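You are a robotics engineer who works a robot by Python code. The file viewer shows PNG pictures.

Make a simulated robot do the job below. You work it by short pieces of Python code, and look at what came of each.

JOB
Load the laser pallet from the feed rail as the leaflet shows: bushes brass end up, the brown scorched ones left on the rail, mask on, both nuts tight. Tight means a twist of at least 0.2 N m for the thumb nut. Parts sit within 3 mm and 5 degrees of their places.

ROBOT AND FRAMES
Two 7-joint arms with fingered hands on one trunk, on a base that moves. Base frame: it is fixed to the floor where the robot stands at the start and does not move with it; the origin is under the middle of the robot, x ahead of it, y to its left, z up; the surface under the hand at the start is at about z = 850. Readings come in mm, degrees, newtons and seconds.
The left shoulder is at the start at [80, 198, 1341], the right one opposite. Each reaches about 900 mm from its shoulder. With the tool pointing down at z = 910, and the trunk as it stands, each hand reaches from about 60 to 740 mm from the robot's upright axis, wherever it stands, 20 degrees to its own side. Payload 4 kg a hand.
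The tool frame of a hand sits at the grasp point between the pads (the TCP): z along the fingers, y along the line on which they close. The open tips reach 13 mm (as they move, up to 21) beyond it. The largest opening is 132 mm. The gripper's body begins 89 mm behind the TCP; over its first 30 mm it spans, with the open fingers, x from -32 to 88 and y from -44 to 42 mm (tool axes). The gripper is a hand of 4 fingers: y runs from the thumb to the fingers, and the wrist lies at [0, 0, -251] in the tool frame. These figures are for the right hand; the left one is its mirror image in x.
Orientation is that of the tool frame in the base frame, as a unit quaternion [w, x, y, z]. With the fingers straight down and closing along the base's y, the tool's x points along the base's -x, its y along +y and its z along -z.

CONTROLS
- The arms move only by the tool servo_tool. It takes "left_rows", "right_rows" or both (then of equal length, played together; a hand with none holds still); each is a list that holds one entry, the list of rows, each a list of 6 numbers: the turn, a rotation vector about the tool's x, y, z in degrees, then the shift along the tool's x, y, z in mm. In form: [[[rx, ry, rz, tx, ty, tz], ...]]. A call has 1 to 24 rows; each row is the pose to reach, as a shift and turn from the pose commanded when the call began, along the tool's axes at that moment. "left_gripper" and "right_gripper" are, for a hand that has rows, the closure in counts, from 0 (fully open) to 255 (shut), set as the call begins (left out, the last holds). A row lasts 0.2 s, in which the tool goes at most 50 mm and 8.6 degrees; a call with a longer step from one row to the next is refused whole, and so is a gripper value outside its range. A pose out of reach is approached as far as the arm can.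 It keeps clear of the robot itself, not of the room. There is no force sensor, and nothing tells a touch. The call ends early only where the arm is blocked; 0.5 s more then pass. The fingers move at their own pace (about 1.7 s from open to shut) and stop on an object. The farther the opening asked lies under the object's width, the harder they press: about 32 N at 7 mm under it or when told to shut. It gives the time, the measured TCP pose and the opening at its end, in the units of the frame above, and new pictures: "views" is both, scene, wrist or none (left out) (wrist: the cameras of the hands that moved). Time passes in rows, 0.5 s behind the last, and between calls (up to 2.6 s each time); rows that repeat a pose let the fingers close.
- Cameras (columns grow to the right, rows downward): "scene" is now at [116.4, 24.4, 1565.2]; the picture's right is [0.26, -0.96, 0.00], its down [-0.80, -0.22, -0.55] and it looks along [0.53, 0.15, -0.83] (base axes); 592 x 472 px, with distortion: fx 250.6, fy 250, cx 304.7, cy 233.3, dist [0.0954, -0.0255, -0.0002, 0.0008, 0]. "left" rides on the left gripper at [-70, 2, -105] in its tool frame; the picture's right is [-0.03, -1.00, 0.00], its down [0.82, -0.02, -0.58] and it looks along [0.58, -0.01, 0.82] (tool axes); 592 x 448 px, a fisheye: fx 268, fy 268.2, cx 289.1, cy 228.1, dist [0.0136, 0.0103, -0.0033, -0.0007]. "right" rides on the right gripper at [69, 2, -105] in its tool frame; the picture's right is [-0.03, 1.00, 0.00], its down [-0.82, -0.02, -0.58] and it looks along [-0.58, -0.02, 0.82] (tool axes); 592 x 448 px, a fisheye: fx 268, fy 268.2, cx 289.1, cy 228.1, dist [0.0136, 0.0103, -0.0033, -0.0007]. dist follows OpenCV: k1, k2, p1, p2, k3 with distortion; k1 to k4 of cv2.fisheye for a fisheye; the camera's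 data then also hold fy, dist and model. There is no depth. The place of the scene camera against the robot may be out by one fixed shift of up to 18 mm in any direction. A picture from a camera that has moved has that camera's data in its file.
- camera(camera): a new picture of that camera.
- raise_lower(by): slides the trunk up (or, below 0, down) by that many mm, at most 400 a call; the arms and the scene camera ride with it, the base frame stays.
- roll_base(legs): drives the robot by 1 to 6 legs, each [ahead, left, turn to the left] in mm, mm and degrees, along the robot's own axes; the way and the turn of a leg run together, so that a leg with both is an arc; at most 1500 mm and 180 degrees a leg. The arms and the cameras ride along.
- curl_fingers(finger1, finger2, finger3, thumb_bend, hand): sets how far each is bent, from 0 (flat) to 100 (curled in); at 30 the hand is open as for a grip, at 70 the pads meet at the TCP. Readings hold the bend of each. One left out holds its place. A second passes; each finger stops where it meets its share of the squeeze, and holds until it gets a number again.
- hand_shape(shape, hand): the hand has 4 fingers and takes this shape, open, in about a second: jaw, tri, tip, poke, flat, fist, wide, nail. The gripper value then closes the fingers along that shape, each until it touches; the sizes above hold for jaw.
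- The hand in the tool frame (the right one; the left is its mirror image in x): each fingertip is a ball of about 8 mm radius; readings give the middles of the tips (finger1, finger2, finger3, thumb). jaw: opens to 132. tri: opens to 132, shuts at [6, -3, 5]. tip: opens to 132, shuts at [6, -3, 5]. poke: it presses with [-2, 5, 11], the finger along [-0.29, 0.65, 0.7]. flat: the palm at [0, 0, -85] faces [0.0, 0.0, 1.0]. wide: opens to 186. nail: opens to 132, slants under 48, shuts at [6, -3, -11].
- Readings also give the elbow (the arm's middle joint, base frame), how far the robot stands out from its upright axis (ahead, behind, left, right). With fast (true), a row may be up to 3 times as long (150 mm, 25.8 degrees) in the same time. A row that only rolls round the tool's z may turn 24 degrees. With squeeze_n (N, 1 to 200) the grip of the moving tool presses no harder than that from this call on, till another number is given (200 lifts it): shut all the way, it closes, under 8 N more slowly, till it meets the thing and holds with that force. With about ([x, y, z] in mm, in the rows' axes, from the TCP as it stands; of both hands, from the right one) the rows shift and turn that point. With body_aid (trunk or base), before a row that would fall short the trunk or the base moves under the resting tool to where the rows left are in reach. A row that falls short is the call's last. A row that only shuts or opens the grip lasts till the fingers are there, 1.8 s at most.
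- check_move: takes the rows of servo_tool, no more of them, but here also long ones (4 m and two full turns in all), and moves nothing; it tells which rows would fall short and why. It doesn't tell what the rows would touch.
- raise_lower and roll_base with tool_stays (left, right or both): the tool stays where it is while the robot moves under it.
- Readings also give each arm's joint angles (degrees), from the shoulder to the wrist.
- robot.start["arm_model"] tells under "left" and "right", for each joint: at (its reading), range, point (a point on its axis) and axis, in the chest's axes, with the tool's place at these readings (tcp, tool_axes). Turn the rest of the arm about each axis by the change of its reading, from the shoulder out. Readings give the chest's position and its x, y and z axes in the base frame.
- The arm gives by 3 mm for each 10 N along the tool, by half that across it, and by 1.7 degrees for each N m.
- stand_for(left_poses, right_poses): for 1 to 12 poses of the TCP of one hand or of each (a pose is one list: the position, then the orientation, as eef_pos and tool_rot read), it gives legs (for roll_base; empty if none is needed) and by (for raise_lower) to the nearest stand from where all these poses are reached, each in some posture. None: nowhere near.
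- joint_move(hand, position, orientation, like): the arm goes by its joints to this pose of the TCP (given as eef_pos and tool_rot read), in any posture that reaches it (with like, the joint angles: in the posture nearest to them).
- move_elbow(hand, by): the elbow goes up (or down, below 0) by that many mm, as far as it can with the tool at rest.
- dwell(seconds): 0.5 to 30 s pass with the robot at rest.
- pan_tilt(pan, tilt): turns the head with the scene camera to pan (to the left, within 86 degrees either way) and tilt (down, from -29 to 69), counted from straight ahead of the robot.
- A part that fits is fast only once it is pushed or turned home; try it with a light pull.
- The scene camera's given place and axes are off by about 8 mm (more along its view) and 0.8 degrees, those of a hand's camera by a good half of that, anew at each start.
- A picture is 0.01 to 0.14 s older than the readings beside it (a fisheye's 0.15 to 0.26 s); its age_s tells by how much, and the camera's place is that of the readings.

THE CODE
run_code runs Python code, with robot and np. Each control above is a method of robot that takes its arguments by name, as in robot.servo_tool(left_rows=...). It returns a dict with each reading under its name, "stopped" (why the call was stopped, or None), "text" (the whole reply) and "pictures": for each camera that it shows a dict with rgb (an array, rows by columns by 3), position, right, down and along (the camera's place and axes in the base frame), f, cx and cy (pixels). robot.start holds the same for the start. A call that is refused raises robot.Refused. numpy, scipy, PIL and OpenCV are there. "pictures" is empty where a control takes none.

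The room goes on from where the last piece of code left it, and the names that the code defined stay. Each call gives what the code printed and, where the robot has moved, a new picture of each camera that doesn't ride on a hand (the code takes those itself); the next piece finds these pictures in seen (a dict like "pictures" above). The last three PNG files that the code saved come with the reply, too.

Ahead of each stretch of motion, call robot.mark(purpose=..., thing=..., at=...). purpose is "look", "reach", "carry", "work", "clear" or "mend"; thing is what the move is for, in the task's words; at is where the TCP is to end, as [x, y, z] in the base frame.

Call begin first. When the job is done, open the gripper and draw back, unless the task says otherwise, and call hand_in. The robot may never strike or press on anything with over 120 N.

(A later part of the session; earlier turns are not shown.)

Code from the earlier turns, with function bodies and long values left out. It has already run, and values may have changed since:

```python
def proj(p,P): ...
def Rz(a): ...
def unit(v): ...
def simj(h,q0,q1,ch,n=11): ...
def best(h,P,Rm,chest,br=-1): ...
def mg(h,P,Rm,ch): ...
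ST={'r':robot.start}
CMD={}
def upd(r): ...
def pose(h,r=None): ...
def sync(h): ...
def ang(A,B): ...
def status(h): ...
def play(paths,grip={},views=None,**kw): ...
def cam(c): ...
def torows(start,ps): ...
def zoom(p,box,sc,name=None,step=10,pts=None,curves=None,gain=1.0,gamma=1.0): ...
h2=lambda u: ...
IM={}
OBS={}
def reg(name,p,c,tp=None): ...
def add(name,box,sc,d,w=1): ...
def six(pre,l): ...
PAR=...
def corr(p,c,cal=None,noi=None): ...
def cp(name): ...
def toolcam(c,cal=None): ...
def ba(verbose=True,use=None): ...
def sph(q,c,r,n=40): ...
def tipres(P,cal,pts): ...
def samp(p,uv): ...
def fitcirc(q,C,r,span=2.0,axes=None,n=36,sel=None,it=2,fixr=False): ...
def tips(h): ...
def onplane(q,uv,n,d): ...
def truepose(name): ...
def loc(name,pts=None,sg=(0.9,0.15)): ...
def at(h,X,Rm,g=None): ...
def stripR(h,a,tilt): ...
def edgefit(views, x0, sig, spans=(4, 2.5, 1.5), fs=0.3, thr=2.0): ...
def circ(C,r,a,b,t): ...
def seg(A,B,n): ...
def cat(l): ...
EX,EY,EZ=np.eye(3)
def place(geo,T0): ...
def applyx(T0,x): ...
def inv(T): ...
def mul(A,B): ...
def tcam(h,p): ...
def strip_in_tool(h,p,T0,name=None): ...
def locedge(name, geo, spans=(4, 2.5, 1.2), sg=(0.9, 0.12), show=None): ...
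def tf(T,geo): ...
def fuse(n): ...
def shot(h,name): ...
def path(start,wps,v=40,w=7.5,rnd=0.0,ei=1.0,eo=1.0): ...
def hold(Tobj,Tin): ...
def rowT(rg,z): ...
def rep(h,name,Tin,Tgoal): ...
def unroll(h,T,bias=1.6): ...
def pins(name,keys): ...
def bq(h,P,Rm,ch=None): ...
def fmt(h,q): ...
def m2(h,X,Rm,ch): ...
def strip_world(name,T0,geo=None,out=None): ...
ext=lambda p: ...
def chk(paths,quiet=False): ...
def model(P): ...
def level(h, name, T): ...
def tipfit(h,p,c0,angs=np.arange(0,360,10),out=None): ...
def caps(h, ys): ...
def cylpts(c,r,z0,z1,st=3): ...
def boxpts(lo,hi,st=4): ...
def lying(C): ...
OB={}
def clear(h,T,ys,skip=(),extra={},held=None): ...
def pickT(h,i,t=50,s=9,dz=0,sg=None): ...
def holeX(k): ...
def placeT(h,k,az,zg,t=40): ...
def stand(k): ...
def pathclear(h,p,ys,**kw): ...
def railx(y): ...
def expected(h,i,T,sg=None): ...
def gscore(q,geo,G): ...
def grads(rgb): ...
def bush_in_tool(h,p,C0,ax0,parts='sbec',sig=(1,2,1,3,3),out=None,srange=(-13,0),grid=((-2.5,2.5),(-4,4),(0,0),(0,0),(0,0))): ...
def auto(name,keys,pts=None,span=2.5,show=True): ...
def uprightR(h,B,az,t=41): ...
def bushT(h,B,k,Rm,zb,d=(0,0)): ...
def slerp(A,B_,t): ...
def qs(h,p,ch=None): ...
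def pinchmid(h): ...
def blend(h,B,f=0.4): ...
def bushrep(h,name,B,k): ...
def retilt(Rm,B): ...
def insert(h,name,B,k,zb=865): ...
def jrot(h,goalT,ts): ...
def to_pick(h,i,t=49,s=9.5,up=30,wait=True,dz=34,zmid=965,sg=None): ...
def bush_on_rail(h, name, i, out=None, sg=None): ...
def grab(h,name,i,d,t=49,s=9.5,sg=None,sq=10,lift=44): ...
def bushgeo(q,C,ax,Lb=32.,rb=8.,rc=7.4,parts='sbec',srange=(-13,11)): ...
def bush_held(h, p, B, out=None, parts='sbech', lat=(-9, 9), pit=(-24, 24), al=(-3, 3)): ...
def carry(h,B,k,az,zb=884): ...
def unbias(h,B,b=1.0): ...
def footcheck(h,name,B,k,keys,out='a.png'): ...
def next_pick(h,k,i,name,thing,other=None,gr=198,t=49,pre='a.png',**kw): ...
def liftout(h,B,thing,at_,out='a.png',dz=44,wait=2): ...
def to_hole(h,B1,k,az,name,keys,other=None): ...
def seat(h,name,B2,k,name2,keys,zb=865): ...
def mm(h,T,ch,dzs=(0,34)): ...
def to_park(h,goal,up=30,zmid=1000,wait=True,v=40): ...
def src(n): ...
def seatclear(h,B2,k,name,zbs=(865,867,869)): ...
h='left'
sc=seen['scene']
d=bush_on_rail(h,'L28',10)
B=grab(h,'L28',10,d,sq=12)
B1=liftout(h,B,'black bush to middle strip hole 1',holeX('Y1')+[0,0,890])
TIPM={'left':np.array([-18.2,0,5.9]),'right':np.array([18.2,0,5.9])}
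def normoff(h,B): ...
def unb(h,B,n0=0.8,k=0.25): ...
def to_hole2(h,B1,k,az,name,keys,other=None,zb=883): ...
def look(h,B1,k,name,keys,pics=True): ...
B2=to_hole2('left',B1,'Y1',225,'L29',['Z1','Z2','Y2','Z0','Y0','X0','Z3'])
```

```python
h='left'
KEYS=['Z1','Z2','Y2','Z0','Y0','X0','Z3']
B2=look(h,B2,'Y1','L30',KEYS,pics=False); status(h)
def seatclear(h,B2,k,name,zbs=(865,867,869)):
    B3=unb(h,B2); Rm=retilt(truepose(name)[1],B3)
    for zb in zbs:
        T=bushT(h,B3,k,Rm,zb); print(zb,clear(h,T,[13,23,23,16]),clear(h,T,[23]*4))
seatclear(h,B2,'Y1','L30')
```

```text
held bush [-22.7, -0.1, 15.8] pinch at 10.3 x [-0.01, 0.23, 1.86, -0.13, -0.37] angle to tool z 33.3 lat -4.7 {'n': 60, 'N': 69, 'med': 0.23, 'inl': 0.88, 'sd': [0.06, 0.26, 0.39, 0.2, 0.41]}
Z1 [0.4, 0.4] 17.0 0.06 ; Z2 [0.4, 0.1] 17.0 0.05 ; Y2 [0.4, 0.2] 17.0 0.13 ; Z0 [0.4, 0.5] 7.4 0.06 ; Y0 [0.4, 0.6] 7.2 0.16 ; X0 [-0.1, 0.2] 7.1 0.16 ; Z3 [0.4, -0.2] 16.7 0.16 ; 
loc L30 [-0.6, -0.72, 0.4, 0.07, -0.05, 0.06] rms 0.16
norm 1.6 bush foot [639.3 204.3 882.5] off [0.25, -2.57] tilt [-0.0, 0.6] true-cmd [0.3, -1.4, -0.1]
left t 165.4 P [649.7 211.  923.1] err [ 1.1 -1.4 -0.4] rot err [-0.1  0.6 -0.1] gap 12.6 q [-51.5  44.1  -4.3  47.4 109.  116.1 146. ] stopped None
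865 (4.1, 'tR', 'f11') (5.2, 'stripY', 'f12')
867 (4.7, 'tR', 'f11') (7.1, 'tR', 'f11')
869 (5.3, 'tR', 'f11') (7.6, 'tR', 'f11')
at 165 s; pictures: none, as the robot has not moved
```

```python
def seat2(h,B2,k,name,keys,zb=865,pre=(0,0),tol=0.9,zc=879.8):
    # shift over the hole just above the rim, check, then go down
    for it in range(3):
        B3=unb(h,B2); b,a=bushrep(h,name,B3,k); off=np.linalg.norm((b-holeX(k))[:2]); tl=np.degrees(np.hypot(*a[:2]))
        CMD[h]=truepose(name); Rm=retilt(CMD[h][1],B3)
        if off<(tol if it==0 else 1.3) and tl<3: break
        p=path(CMD[h],[bushT(h,B3,k,Rm,zc,pre if it==0 else (0,0))+(3.5,)],w=3,ei=.6,eo=1.2); p+=[p[-1]]
        play({h:p}); name=name+'+'; B2=look(h,B2,k,name,keys,pics=False)
    else: print('NOT ALIGNED'); return None
    w=[bushT(h,B3,k,Rm,879.5)+(3.5,)] if b[2]>880.8 else [bushT(h,B3,k,Rm,b[2]-1.2)+(3,)]
    p=path(CMD[h],w+[bushT(h,B3,k,Rm,zb)+(5,)],w=3,rnd=0.3,ei=.6,eo=1.3)
    play({h:p}); name=name+'s'
    pp=shot(h,name); auto(name,keys,show=False); loc(name,sg=(2,.15)); bushrep(h,name,B3,k); CMD[h]=truepose(name)
    q=tcam(h,pp); zoom(pp,(225,95,355,235),6,'a.png',20,pts=proj(q,bushgeo(q,*B2,parts='bch')[0]),gamma=0.7); return B2
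seat2(h,B2,'Y1','L30',KEYS,pre=(0.2,-0.6))
```

```text
bush foot [639.3 204.3 882.5] off [0.25, -2.57] tilt [-0.0, 0.6] true-cmd [0.3, -1.4, -0.1]
left t 166.1 P [649.7 214.3 921.6] err [0.9 1.7 0.8] rot err [ 0.1 -0.4  0.3] gap 12.6 q [-51.6  44.9  -5.   45.9 108.8 115.3 147.4] stopped None
held bush [-22.7, -0.1, 16.2] pinch at 10.6 x [-0.02, -0.32, 2.27, 0.05, 0.72] angle to tool z 34.0 lat -4.7 {'n': 57, 'N': 69, 'med': 0.17, 'inl': 0.93, 'sd': [0.06, 0.22, 0.35, 0.19, 0.37]}
Z1 [0.0, 2.0] 17.0 0.06 ; Z2 [-0.0, 1.6] 16.9 0.1 ; Y2 [-0.1, 1.7] 16.9 0.05 ; Z0 [0.0, 2.2] 7.3 0.06 ; Y0 [-0.0, 2.2] 7.2 0.05 ; X0 [-0.5, 2.0] 6.9 0.15 ; Z3 [0.0, 1.6] 16.8 0.1 ; 
loc L30+ [-0.24, -2.46, 0.53, 0.04, -0.03, 0.01] rms 0.13
norm 2.1 bush foot [640.  205.3 880.7] off [0.88, -1.63] tilt [0.1, 0.3] true-cmd [0.5, -0.9, 1.1]
bush foot [640.  205.3 880.7] off [0.88, -1.63] tilt [0.1, 0.3] true-cmd [0.5, -0.9, 1.1]
left t 166.8 P [648.  215.5 920. ] err [-0.3  2.4 -1. ] rot err [-0.4  0.1  0.1] gap 12.6 q [-51.6  44.1  -4.7  46.8 108.6 115.8 147. ] stopped None
held bush [-25.2, 0.3, 12.1] pinch at 8.6 x [0.42, 1.95, -1.69, -1.15, 3.11] angle to tool z 37.1 lat -5.8 {'n': 56, 'N': 69, 'med': 0.25, 'inl': 0.86, 'sd': [0.07, 0.28, 0.45, 0.22, 0.42]}
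Z1 [1.0, 1.7] 17.2 0.05 ; Z2 [1.0, 1.6] 16.9 0.1 ; Y2 [1.2, 2.0] 17.1 0.09 ; Z0 [1.2, 1.9] 7.2 0.08 ; Y0 [1.3, 1.8] 7.1 0.08 ; X0 [-1.2, -1.7] 7.2 0.2 BAD; Z3 [0.9, 1.6] 16.7 0.14 ; 
loc L30++ [-0.99, -1.78, -0.18, 0.11, 0.08, -0.07] rms 0.13
norm -1.9 bush foot [636.7 205.3 878.2] off [-2.42, -1.54] tilt [1.6, 3.3] true-cmd [-1.1, 0.9, -1.6]
bush foot [636.7 205.3 878.2] off [-2.42, -1.54] tilt [1.6, 3.3] true-cmd [-1.1, 0.9, -1.6]
left t 167.9 P [649.  215.3 921.2] err [ 0.5  2.2 -0.5] rot err [ 0.1  0.1 -0.3] gap 12.6 q [-52.8  47.6  -6.4  41.8 105.8 115.1 149. ] stopped None
held bush [-22.9, -0.1, 15.3] pinch at 9.9 x [0.03, -1.17, 1.45, 1.12, -3.97] angle to tool z 33.1 lat -4.7 {'n': 61, 'N': 69, 'med': 0.22, 'inl': 0.9, 'sd': [0.05, 0.2, 0.34, 0.19, 0.34]}
Z1 [-0.1, 1.6] 17.0 0.06 ; Z2 [-0.0, 1.7] 17.0 0.1 ; Y2 [-0.2, 1.5] 16.8 0.11 ; Z0 [-0.1, 1.8] 7.2 0.05 ; Y0 [-0.1, 1.7] 7.1 0.07 ; X0 [-0.8, 1.4] 7.0 0.12 ; Z3 [0.0, 1.6] 17.0 0.05 ; 
loc L30+++ [-0.12, -1.86, 0.34, -0.03, -0.13, 0.07] rms 0.14
norm 1.2 bush foot [640.4 209.8 880. ] off [1.29, 2.92] tilt [-2.1, -3.7] true-cmd [-0.1, 0.5, -0.1]
NOT ALIGNED
at 168 s; pictures: scene
```

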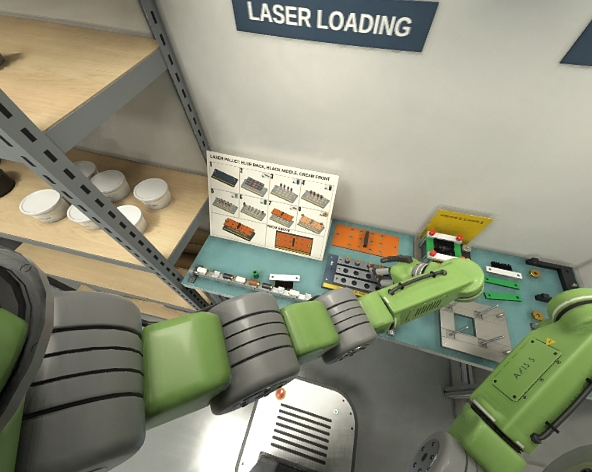

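```python
h='left'
B5=look(h,B2,'Y1','L31',KEYS); status(h); bushrep(h,'L31',unb(h,B2),'Y1')
```

```text
held bush [-23.0, -0.1, 15.3] pinch at 10.1 x [0.01, 0.25, 1.42, -0.11, 0.37] angle to tool z 33.6 lat -4.8 {'n': 57, 'N': 69, 'med': 0.21, 'inl': 0.96, 'sd': [0.05, 0.22, 0.35, 0.19, 0.38]}
Z1 [-0.1, 1.6] 17.0 0.05 ; Z2 [-0.0, 1.7] 17.0 0.1 ; Y2 [-0.2, 1.5] 16.8 0.11 ; Z0 [-0.1, 1.8] 7.2 0.06 ; Y0 [-0.2, 1.7] 7.1 0.06 ; X0 [-0.9, 1.4] 7.0 0.12 ; Z3 [0.0, 1.6] 17.0 0.07 ; 
loc L31 [-0.13, -1.88, 0.36, -0.04, -0.13, 0.07] rms 0.14
norm 1.2 bush foot [640.2 209.6 880. ] off [1.15, 2.7] tilt [-1.8, -3.2] true-cmd [-0.1, 0.5, -0.1]
left t 167.9 P [649.  215.3 921.2] err [ 0.5  2.2 -0.5] rot err [ 0.1  0.1 -0.3] gap 12.6 q [-52.8  47.6  -6.4  41.8 105.8 115.1 149. ] stopped None
bush foot [640.4 209.8 880. ] off [1.31, 2.93] tilt [-2.0, -3.6] true-cmd [-0.1, 0.5, -0.1]
at 168 s; pictures: b.png, c.png
```

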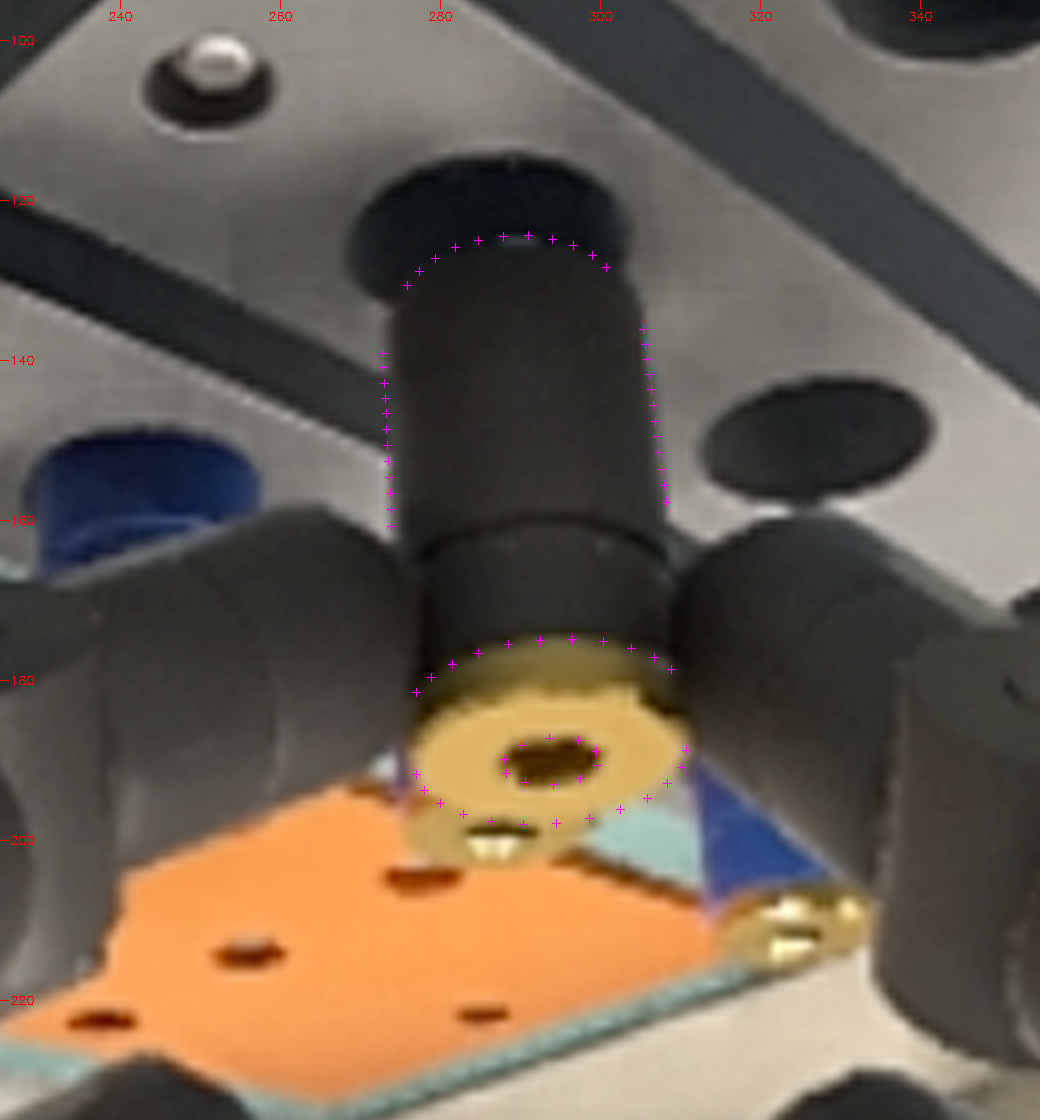

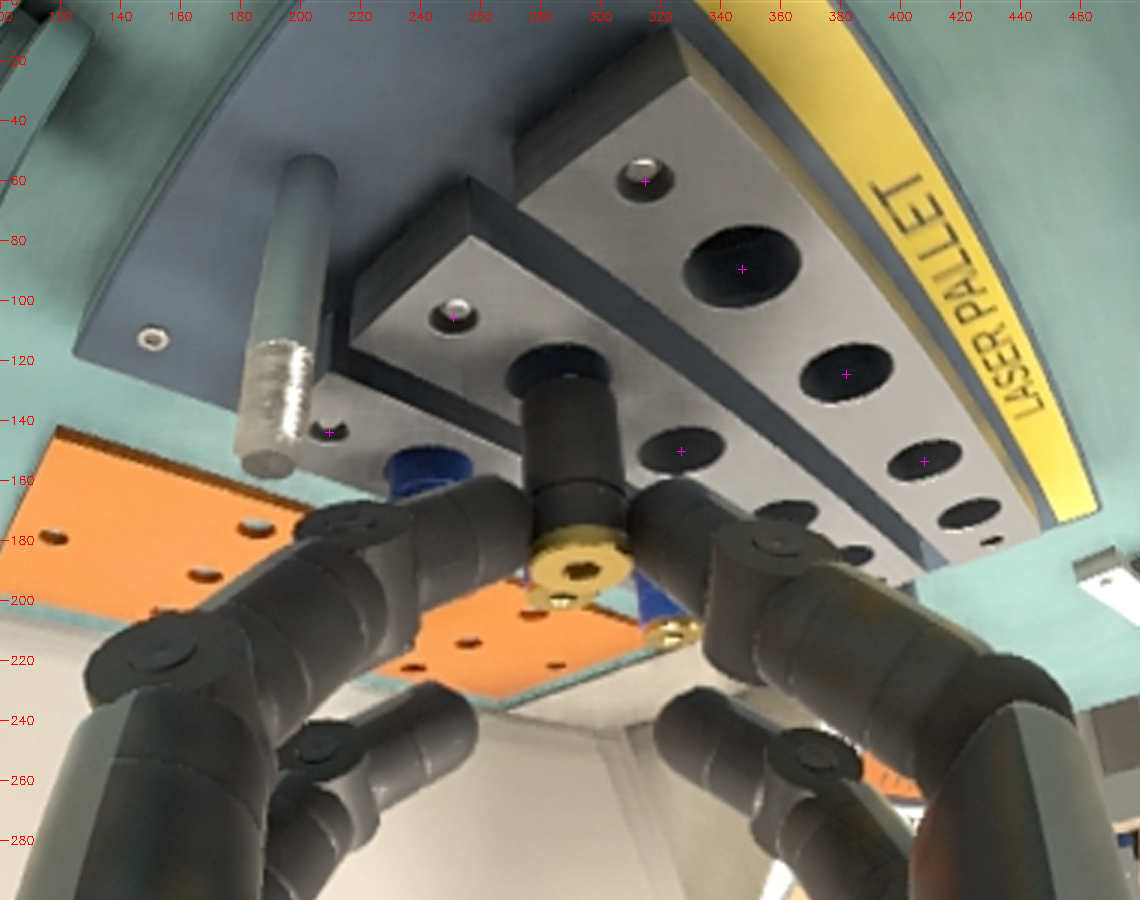

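```python
def down_in(h,Bt,B2,k,name,keys,zb=865):
    b,a=bushrep(h,name,Bt,k); CMD[h]=truepose(name); Rm=retilt(CMD[h][1],Bt)
    p=path(CMD[h],[bushT(h,Bt,k,Rm,min(b[2]-.3,880.3))+(3,),bushT(h,Bt,k,Rm,876)+(3.5,),bushT(h,Bt,k,Rm,zb)+(5.5,)],w=3,rnd=0.25,ei=.6,eo=1.3)
    play({h:p+[p[-1]]}); name=name+'s'
    pp=shot(h,name); auto(name,keys,show=False,span=3.2); loc(name,sg=(2,.15)); bushrep(h,name,Bt,k); CMD[h]=truepose(name)
    q=tcam(h,pp); zoom(pp,(225,95,355,235),6,'a.png',20,pts=proj(q,bushgeo(q,*B2,parts='bch')[0]),gamma=0.7)
Bt=unb(h,((B2[0]+B5[0])/2,unit(B2[1]+B5[1])))
down_in(h,Bt,B5,'Y1','L31',KEYS)
```

```text
bush foot [640.3 209.7 880. ] off [1.23, 2.82] tilt [-1.9, -3.4] true-cmd [-0.1, 0.5, -0.1]
left t 169.4 P [649.2 214.3 906.8] err [0.6 1.  0.8] rot err [-0.1  0.1 -0. ] gap 12.6 q [-51.6  46.4  -6.5  43.1 110.8 111.8 150.4] stopped None
loc L31s [-0.58, -1.57, -0.07, -0.0, 0.14, -0.1] rms 0.20
bush foot [639.2 206.7 865.4] off [0.07, -0.15] tilt [0.1, 0.0] true-cmd [0.2, -0.2, 0.4]
at 169 s; pictures: scene, a.png
```

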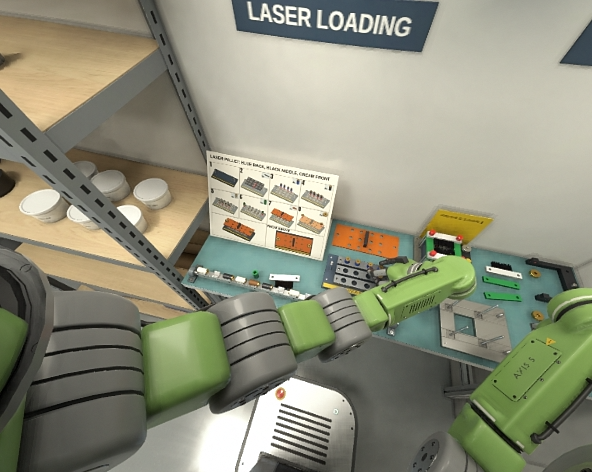

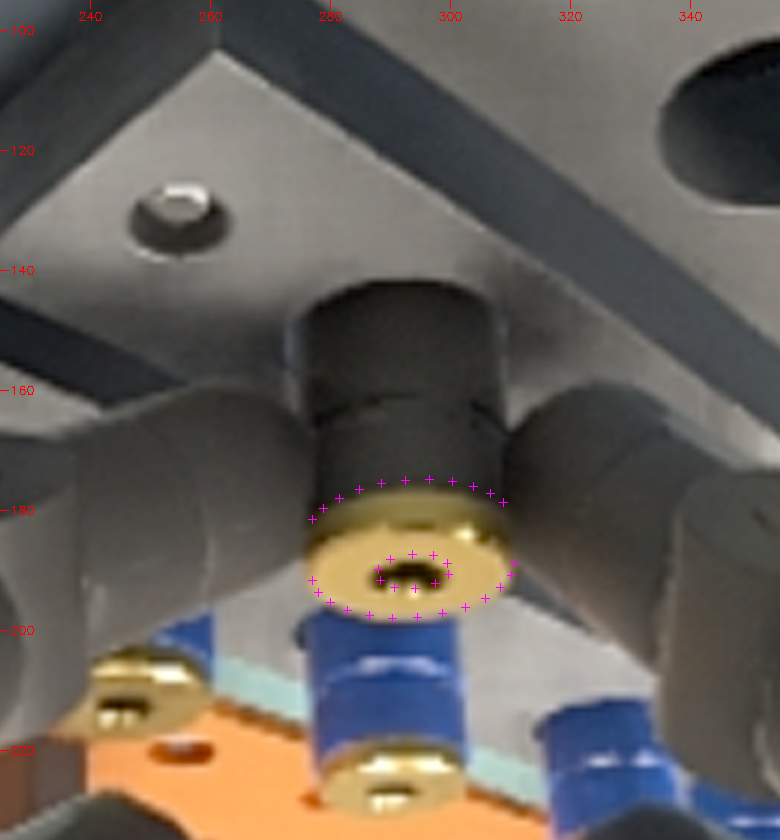

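```python
h='left'
d=next_pick(h,'Y1',6,'L32','black bush')
```

```text
margins [17, 20, 24, 33, 37, 32, 30, 28, 26, 27, 26, 24, 22, 24, 23, 21, 20, 18, 17, 17, 18, 17, 21, 21, 21, 21] q5 [113, 106, 95, 92, 90, 84, 79, 79, 83] q7 [154, 138, 101, 76, 51, 20, -9, -29, -24]
least clearance (13.2, 'rail', 'f32') row 22 of 24
left t 175.2 P [516.4 515.8 923.7] err [-0.   0.8 -1. ] rot err [ 0.2 -0.2  0.3] gap 30.3 q [-35.8 -24.5  65.4  43.1  79.9 146.2 -28.5] stopped None
bush in tool [2.52, -0.01, 36.6] shift(lat,along,norm) tilt(lat,pitch) [-0.2, -0.75, 1.71, 0.01, -0.39] {'n': 52, 'N': 59, 'med': 0.18, 'inl': 0.94, 'sd': [0.05, 0.17, 0.48, 0.16, 0.48]}
bush offset [0.21, 0.75, -1.77] true-cmd [0.2, 0.9, -0.6]
at 175 s; pictures: scene, a.png
```

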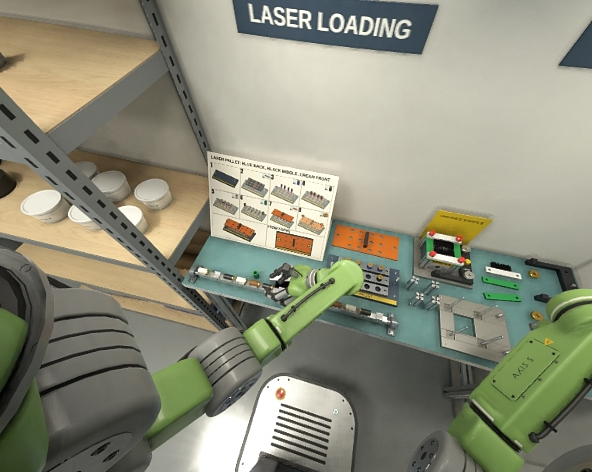

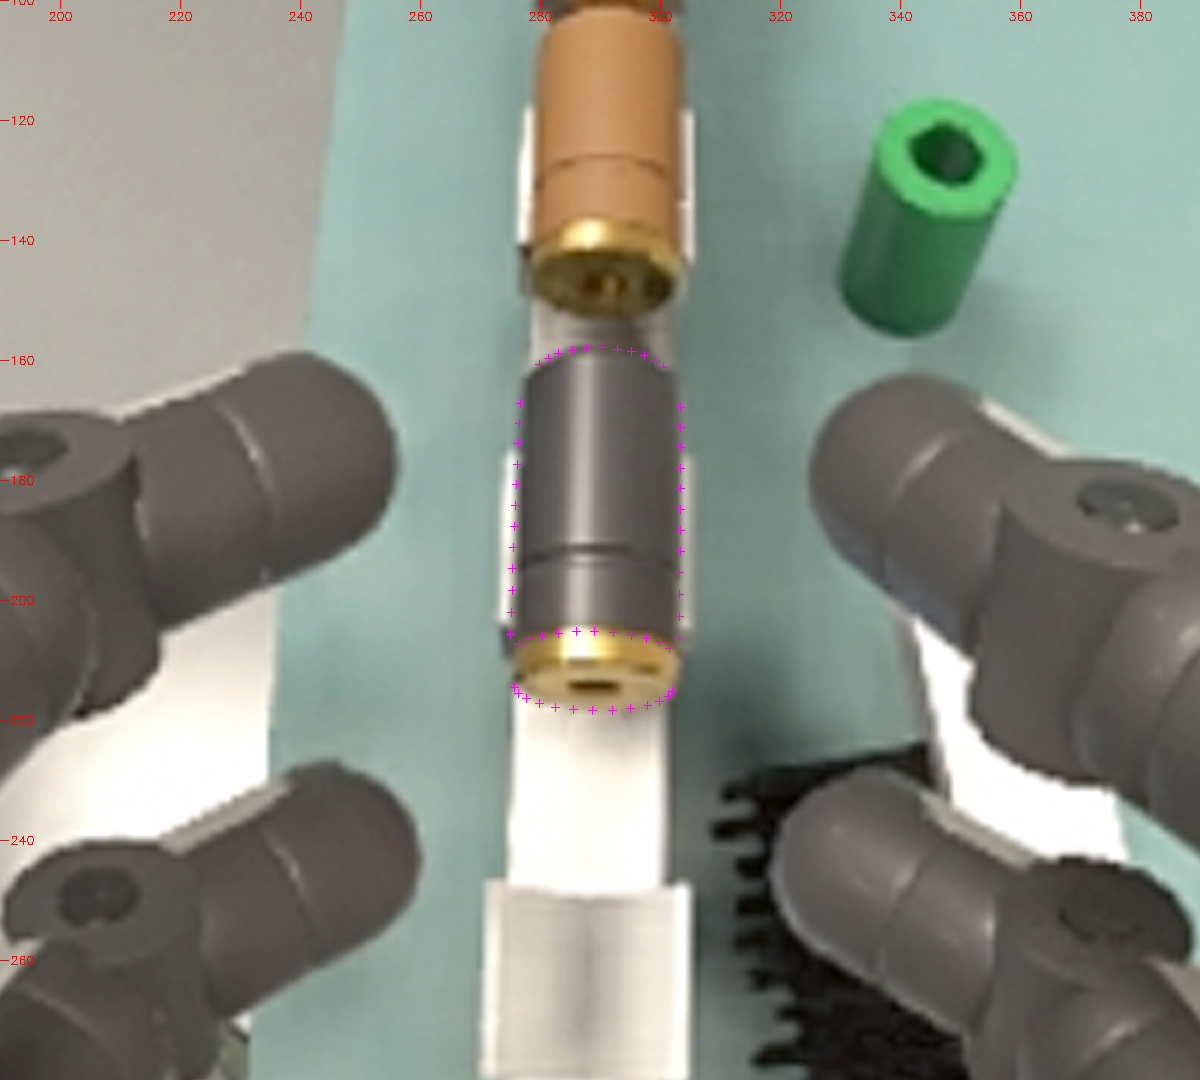

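```python
h='left'
c=clear(h,pickT(h,6,49,9.5),[23]*4,skip=('b6','rail')); print(c, OB['brush'].min(0),OB['brush'].max(0))
if c[0]>2:
    B=grab(h,'L32',6,d,sq=12); del OB['b6']
    B1=liftout(h,B,'black bush to middle strip hole 2',holeX('Y2')+[0,0,890])
```

```text
(6.7, 'brush', 'f32') [535. 455. 849.] [592. 556. 859.]
left t 176.5 P [516.1 513.9 891. ] err [-0.5 -1.4  0.3] rot err [-0.3  0.3  0. ] gap 30.3 q [-35.9 -20.   56.6  44.1  85.4 140.7 -22.5] stopped None
[[-18.3, 14.2, 6.7], [-18.0, -16.9, 4.8]] [66.0, 61.0, 61.0, 65.0] 15.5
bush in tool [-23.43, -0.94, 16.3] shift(lat,along,norm) tilt(lat,pitch) [-1.05, -1.46, 2.45, -0.19, 0.77] {'n': 58, 'N': 59, 'med': 0.19, 'inl': 0.93, 'sd': [0.07, 0.14, 0.29, 0.24, 0.32]}
left t 179.5 P [517.3 514.9 936.8] err [ 0.7 -0.4  2.1] rot err [ 0.   0.2 -0.2] gap 12.9 q [-36.1 -25.7  68.4  42.7  78.1 148.4 -31.8] stopped None
[[-18.6, 12.6, 7.3], [-21.7, -16.3, 3.9]] 12.9
held bush [-23.6, -2.5, 15.4] pinch at 9.7 x [-0.83, 0.52, 3.1, -0.89, -4.81] angle to tool z 37.0 lat -1.1 {'n': 59, 'N': 69, 'med': 0.2, 'inl': 0.95, 'sd': [0.05, 0.18, 0.35, 0.19, 0.35]}
at 179 s; pictures: scene, a.png
```

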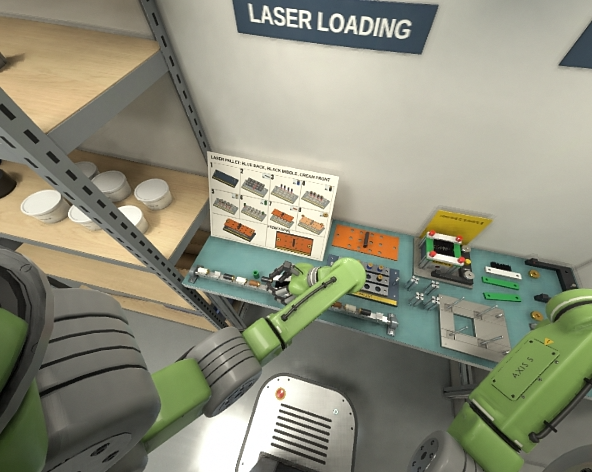

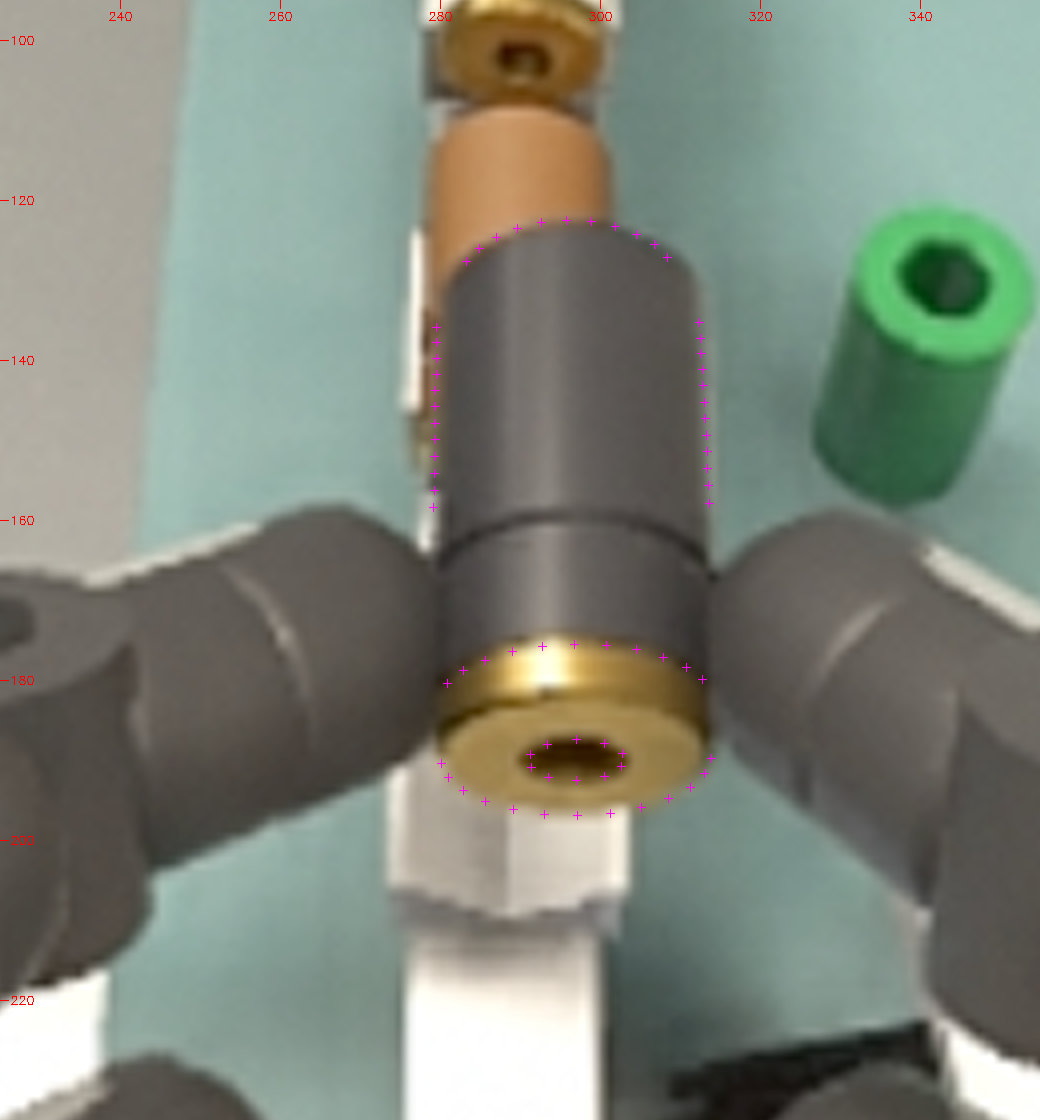

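```python
KEYS=['Z1','Z2','Z3','Y3','Z0','Y0','Z4']
B2=to_hole2('left',B1,'Y2',225,'L33',KEYS)
```

```text
margins [19, 19, 21, 22, 22, 22, 23, 25, 25, 25, 28, 30, 31, 31, 33, 35, 37, 39, 32, 27, 27, 27, 27] q5 [84, 85, 86, 88, 93, 95, 103, 104] q7 [-19, 4, 29, 53, 83, 108, 139, 144]
least clearance (7.6, 'b8', 'f22') row 1 of 23
left t 184.2 P [647.2 244.8 925.9] err [-1.6 -1.3  0.9] rot err [ 0.1  0.1 -0.5] gap 12.8 q [-51.2  31.5   2.4  58.5 103.  118.7 142.5] stopped None
[[-18.6, 12.6, 7.3], [-21.7, -16.3, 3.9]] 12.8
held bush [-24.7, -1.7, 15.1] pinch at 10.3 x [-0.01, -0.43, 2.4, 0.23, 2.01] angle to tool z 39.0 lat -0.8 {'n': 61, 'N': 69, 'med': 0.19, 'inl': 0.87, 'sd': [0.05, 0.2, 0.34, 0.19, 0.34]}
Z1 [0.1, 1.1] 17.1 0.05 ; Z2 [0.2, 1.0] 17.0 0.05 ; Z3 [0.1, 0.8] 16.9 0.09 ; Y3 [0.0, 1.2] 16.8 0.17 BAD; Z0 [0.2, 1.2] 7.3 0.05 ; Y0 [-0.0, 1.6] 7.2 0.08 ; Z4 [0.1, 0.7] 16.7 0.11 ; 
loc L33 [-0.35, -1.51, 0.59, -0.09, 0.06, -0.09] rms 0.18
norm 0.7 bush foot [637.  237.4 883.5] off [-2.41, -3.44] tilt [1.8, 1.3] true-cmd [-1.9, -2.2, 1.2]
at 184 s; pictures: scene, b.png, c.png
```

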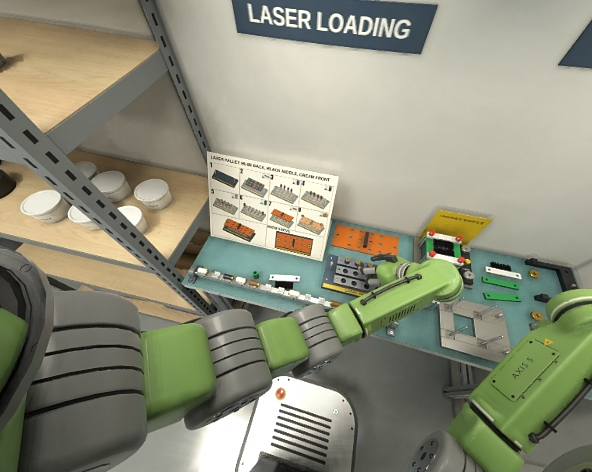

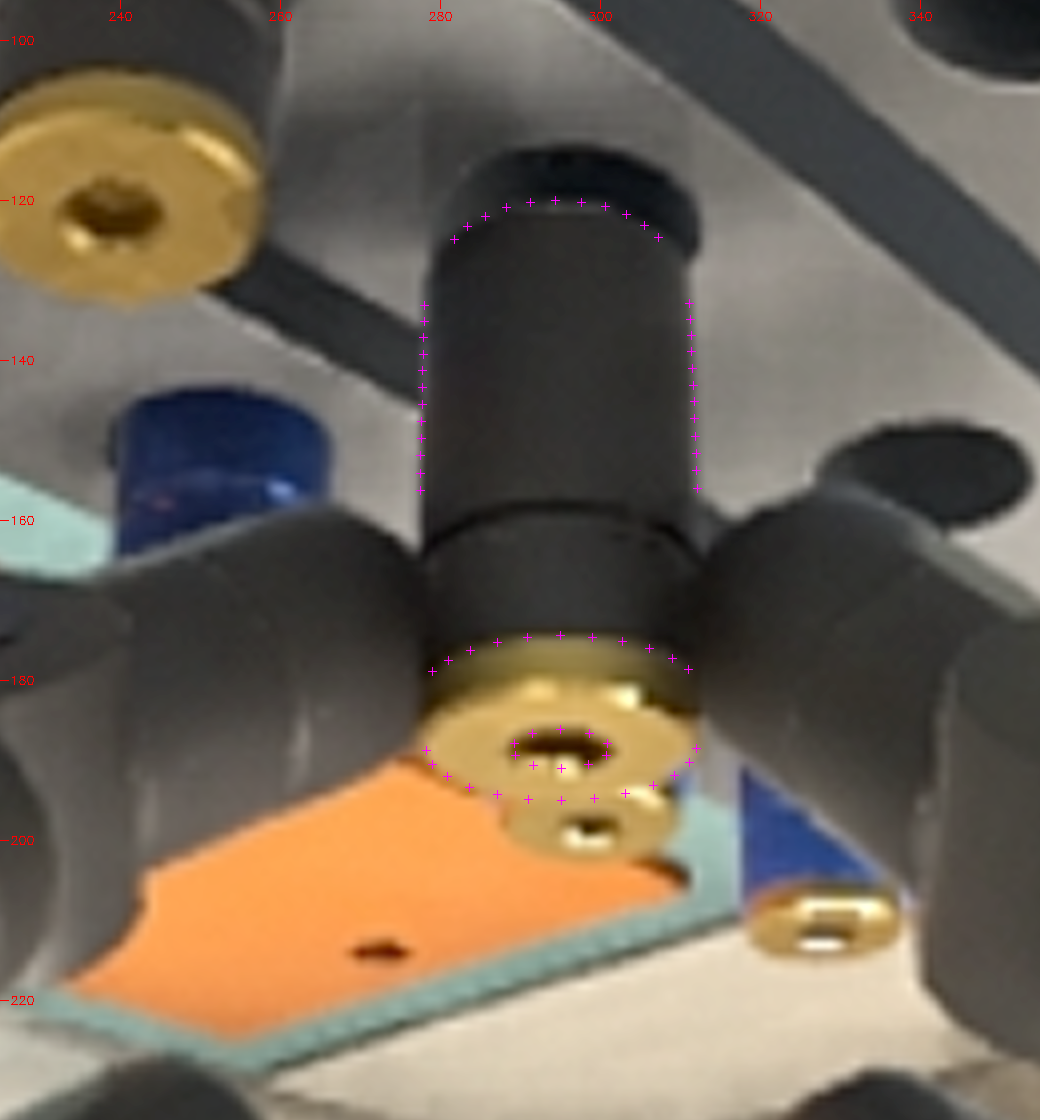

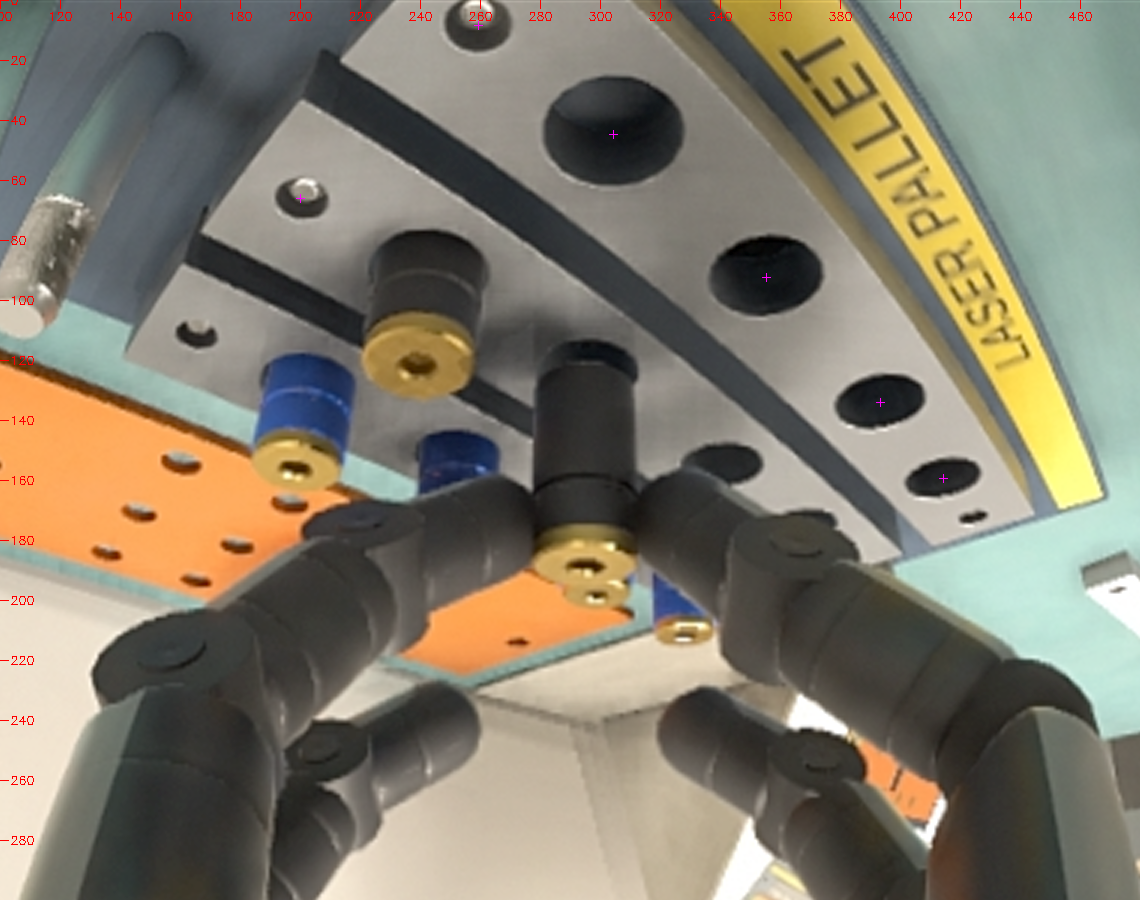

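```python
B5=look(h,B2,'Y2','L34',KEYS,pics=False); seatclear(h,B5,'Y2','L34')
```

```text
held bush [-25.0, -1.7, 14.8] pinch at 10.2 x [0.01, 0.07, 2.13, -0.16, 0.59] angle to tool z 39.6 lat -1.0 {'n': 55, 'N': 69, 'med': 0.16, 'inl': 0.96, 'sd': [0.05, 0.16, 0.34, 0.18, 0.35]}
Z1 [0.1, 1.1] 17.1 0.05 ; Z2 [0.2, 1.0] 17.0 0.06 ; Z3 [0.1, 0.8] 16.9 0.08 ; Y3 [0.1, 1.2] 16.9 0.12 ; Z0 [0.2, 1.2] 7.3 0.05 ; Y0 [-0.0, 1.6] 7.2 0.07 ; Z4 [0.1, 0.7] 16.7 0.1 ; 
loc L34 [-0.29, -1.48, 0.51, -0.12, 0.12, -0.09] rms 0.17
norm 0.4 bush foot [636.8 237.1 883.4] off [-2.59, -3.73] tilt [2.1, 1.9] true-cmd [-1.8, -2.2, 1.1]
865 (2.4, 'Y1', 'f12') (1.9, 'X1', 'f12')
867 (3.5, 'Y1', 'f12') (3.0, 'X1', 'f12')
869 (4.7, 'Y1', 'f12') (4.2, 'X1', 'f12')
at 184 s; pictures: none, as the robot has not moved
```

```python
def normoff(h,B):
    ax=unit(B[1]); e2=unit(EY-ax*(ax@EY)); e3=np.cross(ax,e2); v=unit(B[0]-toolcam(h)['position'])
    if e3@v<0: e3=-e3
    return (B[0]-pinchmid(h))@e3, e3@v
def unb(h,B,n0=0.8,k=0.4):
    n,c=normoff(h,B); nt=n0+k*(n-1.8); b=(n-nt)/c
    return unbias(h,B,b)
def over(h,Bt,k,name,keys,pre=(0,0),zc=880):
    bushrep(h,name,Bt,k); CMD[h]=truepose(name); Rm=retilt(CMD[h][1],Bt)
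    p=path(CMD[h],[bushT(h,Bt,k,Rm,zc,pre)+(3.5,)],w=3,ei=.6,eo=1.2); p+=[p[-1]]*2
    play({h:p}); name+='o'; pp=shot(h,name); auto(name,keys,span=3.2,show=False); loc(name,sg=(2,.15)); b,a=bushrep(h,name,Bt,k)
    return name,np.linalg.norm((b-holeX(k))[:2])
Bt=unb(h,((B2[0]+B5[0])/2,unit(B2[1]+B5[1])))
nm,off=over(h,Bt,'Y2','L34',KEYS,pre=(-1,-0.8))
if off<2: down_in(h,Bt,B5,'Y2',nm,KEYS,zb=868)
```

```text
bush foot [636.1 236.4 884.2] off [-3.29, -4.44] tilt [2.0, 1.6] true-cmd [-1.8, -2.2, 1.1]
left t 185.3 P [646.7 247.3 923.1] err [-1.1  1.   0.6] rot err [0.1 0.1 0.4] gap 12.8 q [-51.7  32.1   1.5  57.  101.5 117.6 144.9] stopped None
loc L34o [0.34, -1.26, -0.28, -0.08, 0.14, -0.07] rms 0.23
bush foot [638.4 240.6 880.2] off [-0.97, -0.32] tilt [0.2, 0.0] true-cmd [0.2, 0.6, 0.2]
bush foot [638.4 240.6 880.2] off [-0.97, -0.32] tilt [0.2, 0.0] true-cmd [0.2, 0.6, 0.2]
left t 186.7 P [649.2 248.6 910.6] err [0.5 1.4 0.1] rot err [ 0.3 -0.2  0.2] gap 12.8 q [-51.8  33.4  -0.3  54.6 103.  114.3 148.7] stopped None
loc L34os [-0.63, -2.08, 0.52, -0.07, 0.1, -0.16] rms 0.22
bush foot [639.5 240.7 867.7] off [0.07, -0.18] tilt [-0.2, -0.2] true-cmd [-0.1, -0.4, -0.2]
at 187 s; pictures: scene, a.png
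```

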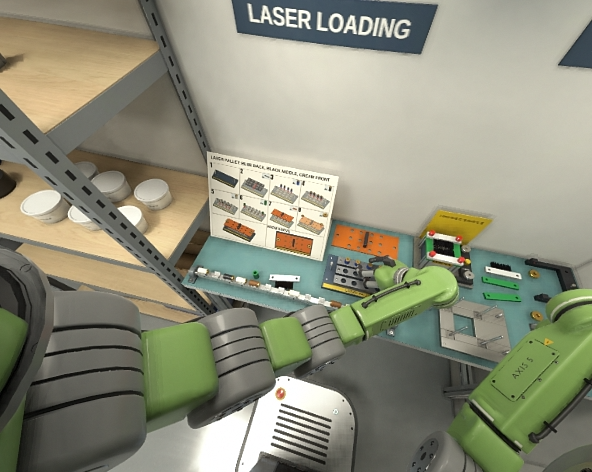

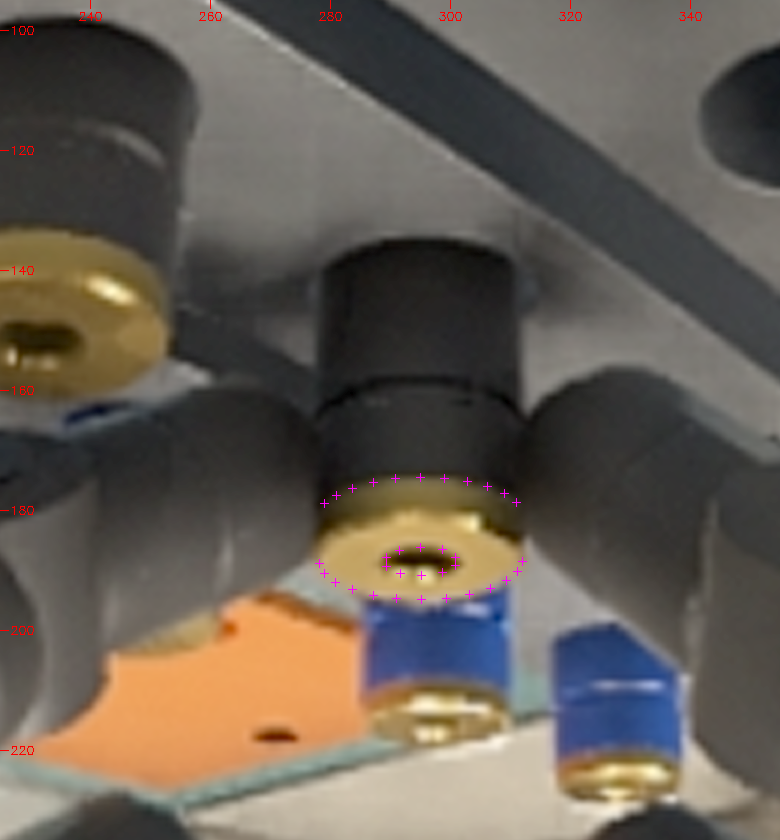

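```python
for i in (3,4,1):
    for t in (49,46,44,42,40):
        print(i,t,clear(h,pickT(h,i,t,9.5),[23]*4,skip=('b%d'%i,)),clear(h,pickT(h,i,t,9.5),[21]*4,skip=('b%d'%i,)))
OB['Y2']=stand('Y2')
for k,ex in (('Y3',{}),('Z1',{'Y3':stand('Y3'),'Y4':stand('Y4')}),('Z3',{'Y3':stand('Y3'),'Y4':stand('Y4'),'Z2':stand('Z2'),'Z1':stand('Z1')})):
  for ln in (33,39,44):
    for az in (215,225,235):
        T=placeT(h,k,az,868+16+10,ln); print(k,ln,az,clear(h,T,[13,23,23,16],extra=ex),clear(h,T,[23]*4,extra=ex),mm(h,T,np.array(ST['r']['chest position'])))
```

```text
3 49 (1.7, 'spacer1', 'f31') (1.8, 'spacer1', 'f31')
3 46 (3.0, 'spacer1', 'f31') (3.1, 'spacer1', 'f31')
3 44 (3.8, 'spacer1', 'f31') (4.0, 'spacer1', 'f31')
3 42 (4.6, 'spacer1', 'f31') (4.2, 'rail', 'f32')
3 40 (5.3, 'spacer1', 'f31') (4.1, 'rail', 'f32')
4 49 (2.9, 'spacer1', 'f32') (3.9, 'spacer1', 'f32')
4 46 (3.7, 'spacer1', 'f32') (4.1, 'rail', 'f32')
4 44 (4.3, 'spacer1', 'f32') (4.1, 'rail', 'f32')
4 42 (4.8, 'spacer1', 'f32') (4.2, 'rail', 'f32')
4 40 (5.4, 'spacer1', 'f32') (4.2, 'rail', 'f32')
1 49 (6.1, 'rail', 'f32') (4.1, 'rail', 'f32')
1 46 (6.1, 'rail', 'f32') (4.1, 'rail', 'f32')
1 44 (6.2, 'rail', 'f32') (4.2, 'rail', 'f32')
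1 42 (6.1, 'rail', 'f32') (4.2, 'rail', 'f32')
1 40 (6.1, 'rail', 'f32') (4.1, 'rail', 'f32')
Y3 33 215 (4.9, 'Y2', 'f11') (4.3, 'Y2', 'f12') 37
Y3 33 225 (7.8, 'Y2', 'f11') (6.1, 'X2', 'f11') 31
Y3 33 235 (8.4, 'X2', 'f11') (5.1, 'X2', 'f11') 23
Y3 39 215 (3.3, 'Y2', 'f11') (3.3, 'Y2', 'f12') 34
Y3 39 225 (6.1, 'Y2', 'f11') (5.6, 'X2', 'f11') 27
Y3 39 235 (7.5, 'X2', 'f11') (4.0, 'X2', 'f11') 20
Y3 44 215 (2.1, 'Y2', 'f11') (2.3, 'Y2', 'f12') 29
Y3 44 225 (4.6, 'Y2', 'f11') (5.0, 'X2', 'f11') 23
Y3 44 235 (6.7, 'X2', 'f11') (3.0, 'X2', 'f11') 18
Z1 33 215 (10.3, 'stripZ', 'th2') (10.1, 'tR', 'f11') 30
Z1 33 225 (10.3, 'stripZ', 'f12') (5.4, 'tR', 'f11') 24
Z1 33 235 (7.4, 'tR', 'f11') (2.9, 'tR', 'f11') 13
Z1 39 215 (10.2, 'stripZ', 'th2') (10.2, 'stripZ', 'th2') 27
Z1 39 225 (10.2, 'stripZ', 'f12') (5.5, 'tR', 'f11') 18
Z1 39 235 (6.3, 'tR', 'f11') (1.6, 'tR', 'f11') 10
Z1 44 215 (10.1, 'stripZ', 'f12') (10.1, 'stripZ', 'f12') 23
Z1 44 225 (10.1, 'stripZ', 'f12') (6.0, 'tR', 'f11') 14
Z1 44 235 (5.4, 'tR', 'f11') (0.8, 'tR', 'f11') 4
Z3 33 215 (4.8, 'Z2', 'f11') (4.2, 'Z2', 'f12') 37
Z3 33 225 (7.7, 'Z2', 'f11') (6.7, 'Y2', 'f11') 34
Z3 33 235 (9.5, 'Y3', 'f12') (5.0, 'Y3', 'f12') 26
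Z3 39 215 (3.3, 'Z2', 'f11') (3.2, 'Z2', 'f12') 33
Z3 39 225 (6.0, 'Z2', 'f11') (6.1, 'Y2', 'f11') 30
Z3 39 235 (8.7, 'Y2', 'f11') (4.7, 'Y2', 'f11') 24
Z3 44 215 (2.0, 'Z2', 'f11') (2.2, 'Z2', 'f12') 32
Z3 44 225 (4.5, 'Z2', 'f11') (5.5, 'Y2', 'f11') 26
Z3 44 235 (7.9, 'Y2', 'f11') (3.6, 'Y2', 'f11') 21
at 187 s; pictures: none, as the robot has not moved
```

```python
h='left'
d=next_pick(h,'Y2',3,'L35','black bush',t=44)
q=cp('L35'); zoom(IM['L35']['p'],(180,100,460,360),4,'b.png',20,gamma=0.8,pts=proj(q,circ(np.array([559.2,600.5,880.7]),8,np.array([1.,0,0]),np.array([0,1.,0]),np.arange(0,360,30))[0]));
```

```text
margins [20, 24, 28, 36, 40, 39, 36, 34, 32, 31, 30, 30, 30, 30, 30, 31, 31, 31, 31, 32, 32, 32, 33, 34, 35, 35] q5 [104, 98, 95, 90, 88, 88, 89, 87, 90] q7 [151, 135, 106, 72, 42, 12, -16, -42, -38]
least clearance (8.9, 'b4', 'f22') row 22 of 24
left t 192.5 P [517.5 643.5 925.1] err [ 0.1  1.8 -1.1] rot err [-0.1 -0.   0.3] gap 30.6 q [-13.5 -30.4  47.5  77.5  90.2 128.7 -39.3] stopped None
bush in tool [-0.74, -0.83, 37.1] shift(lat,along,norm) tilt(lat,pitch) [-0.49, -1.7, 1.61, -0.12, -0.0] {'n': 58, 'N': 59, 'med': 0.26, 'inl': 0.93, 'sd': [0.06, 0.13, 0.41, 0.2, 0.18]}
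bush offset [0.48, 1.7, -1.61] true-cmd [-0.3, 2.4, -1.6]
at 193 s; pictures: scene, a.png, b.png
```

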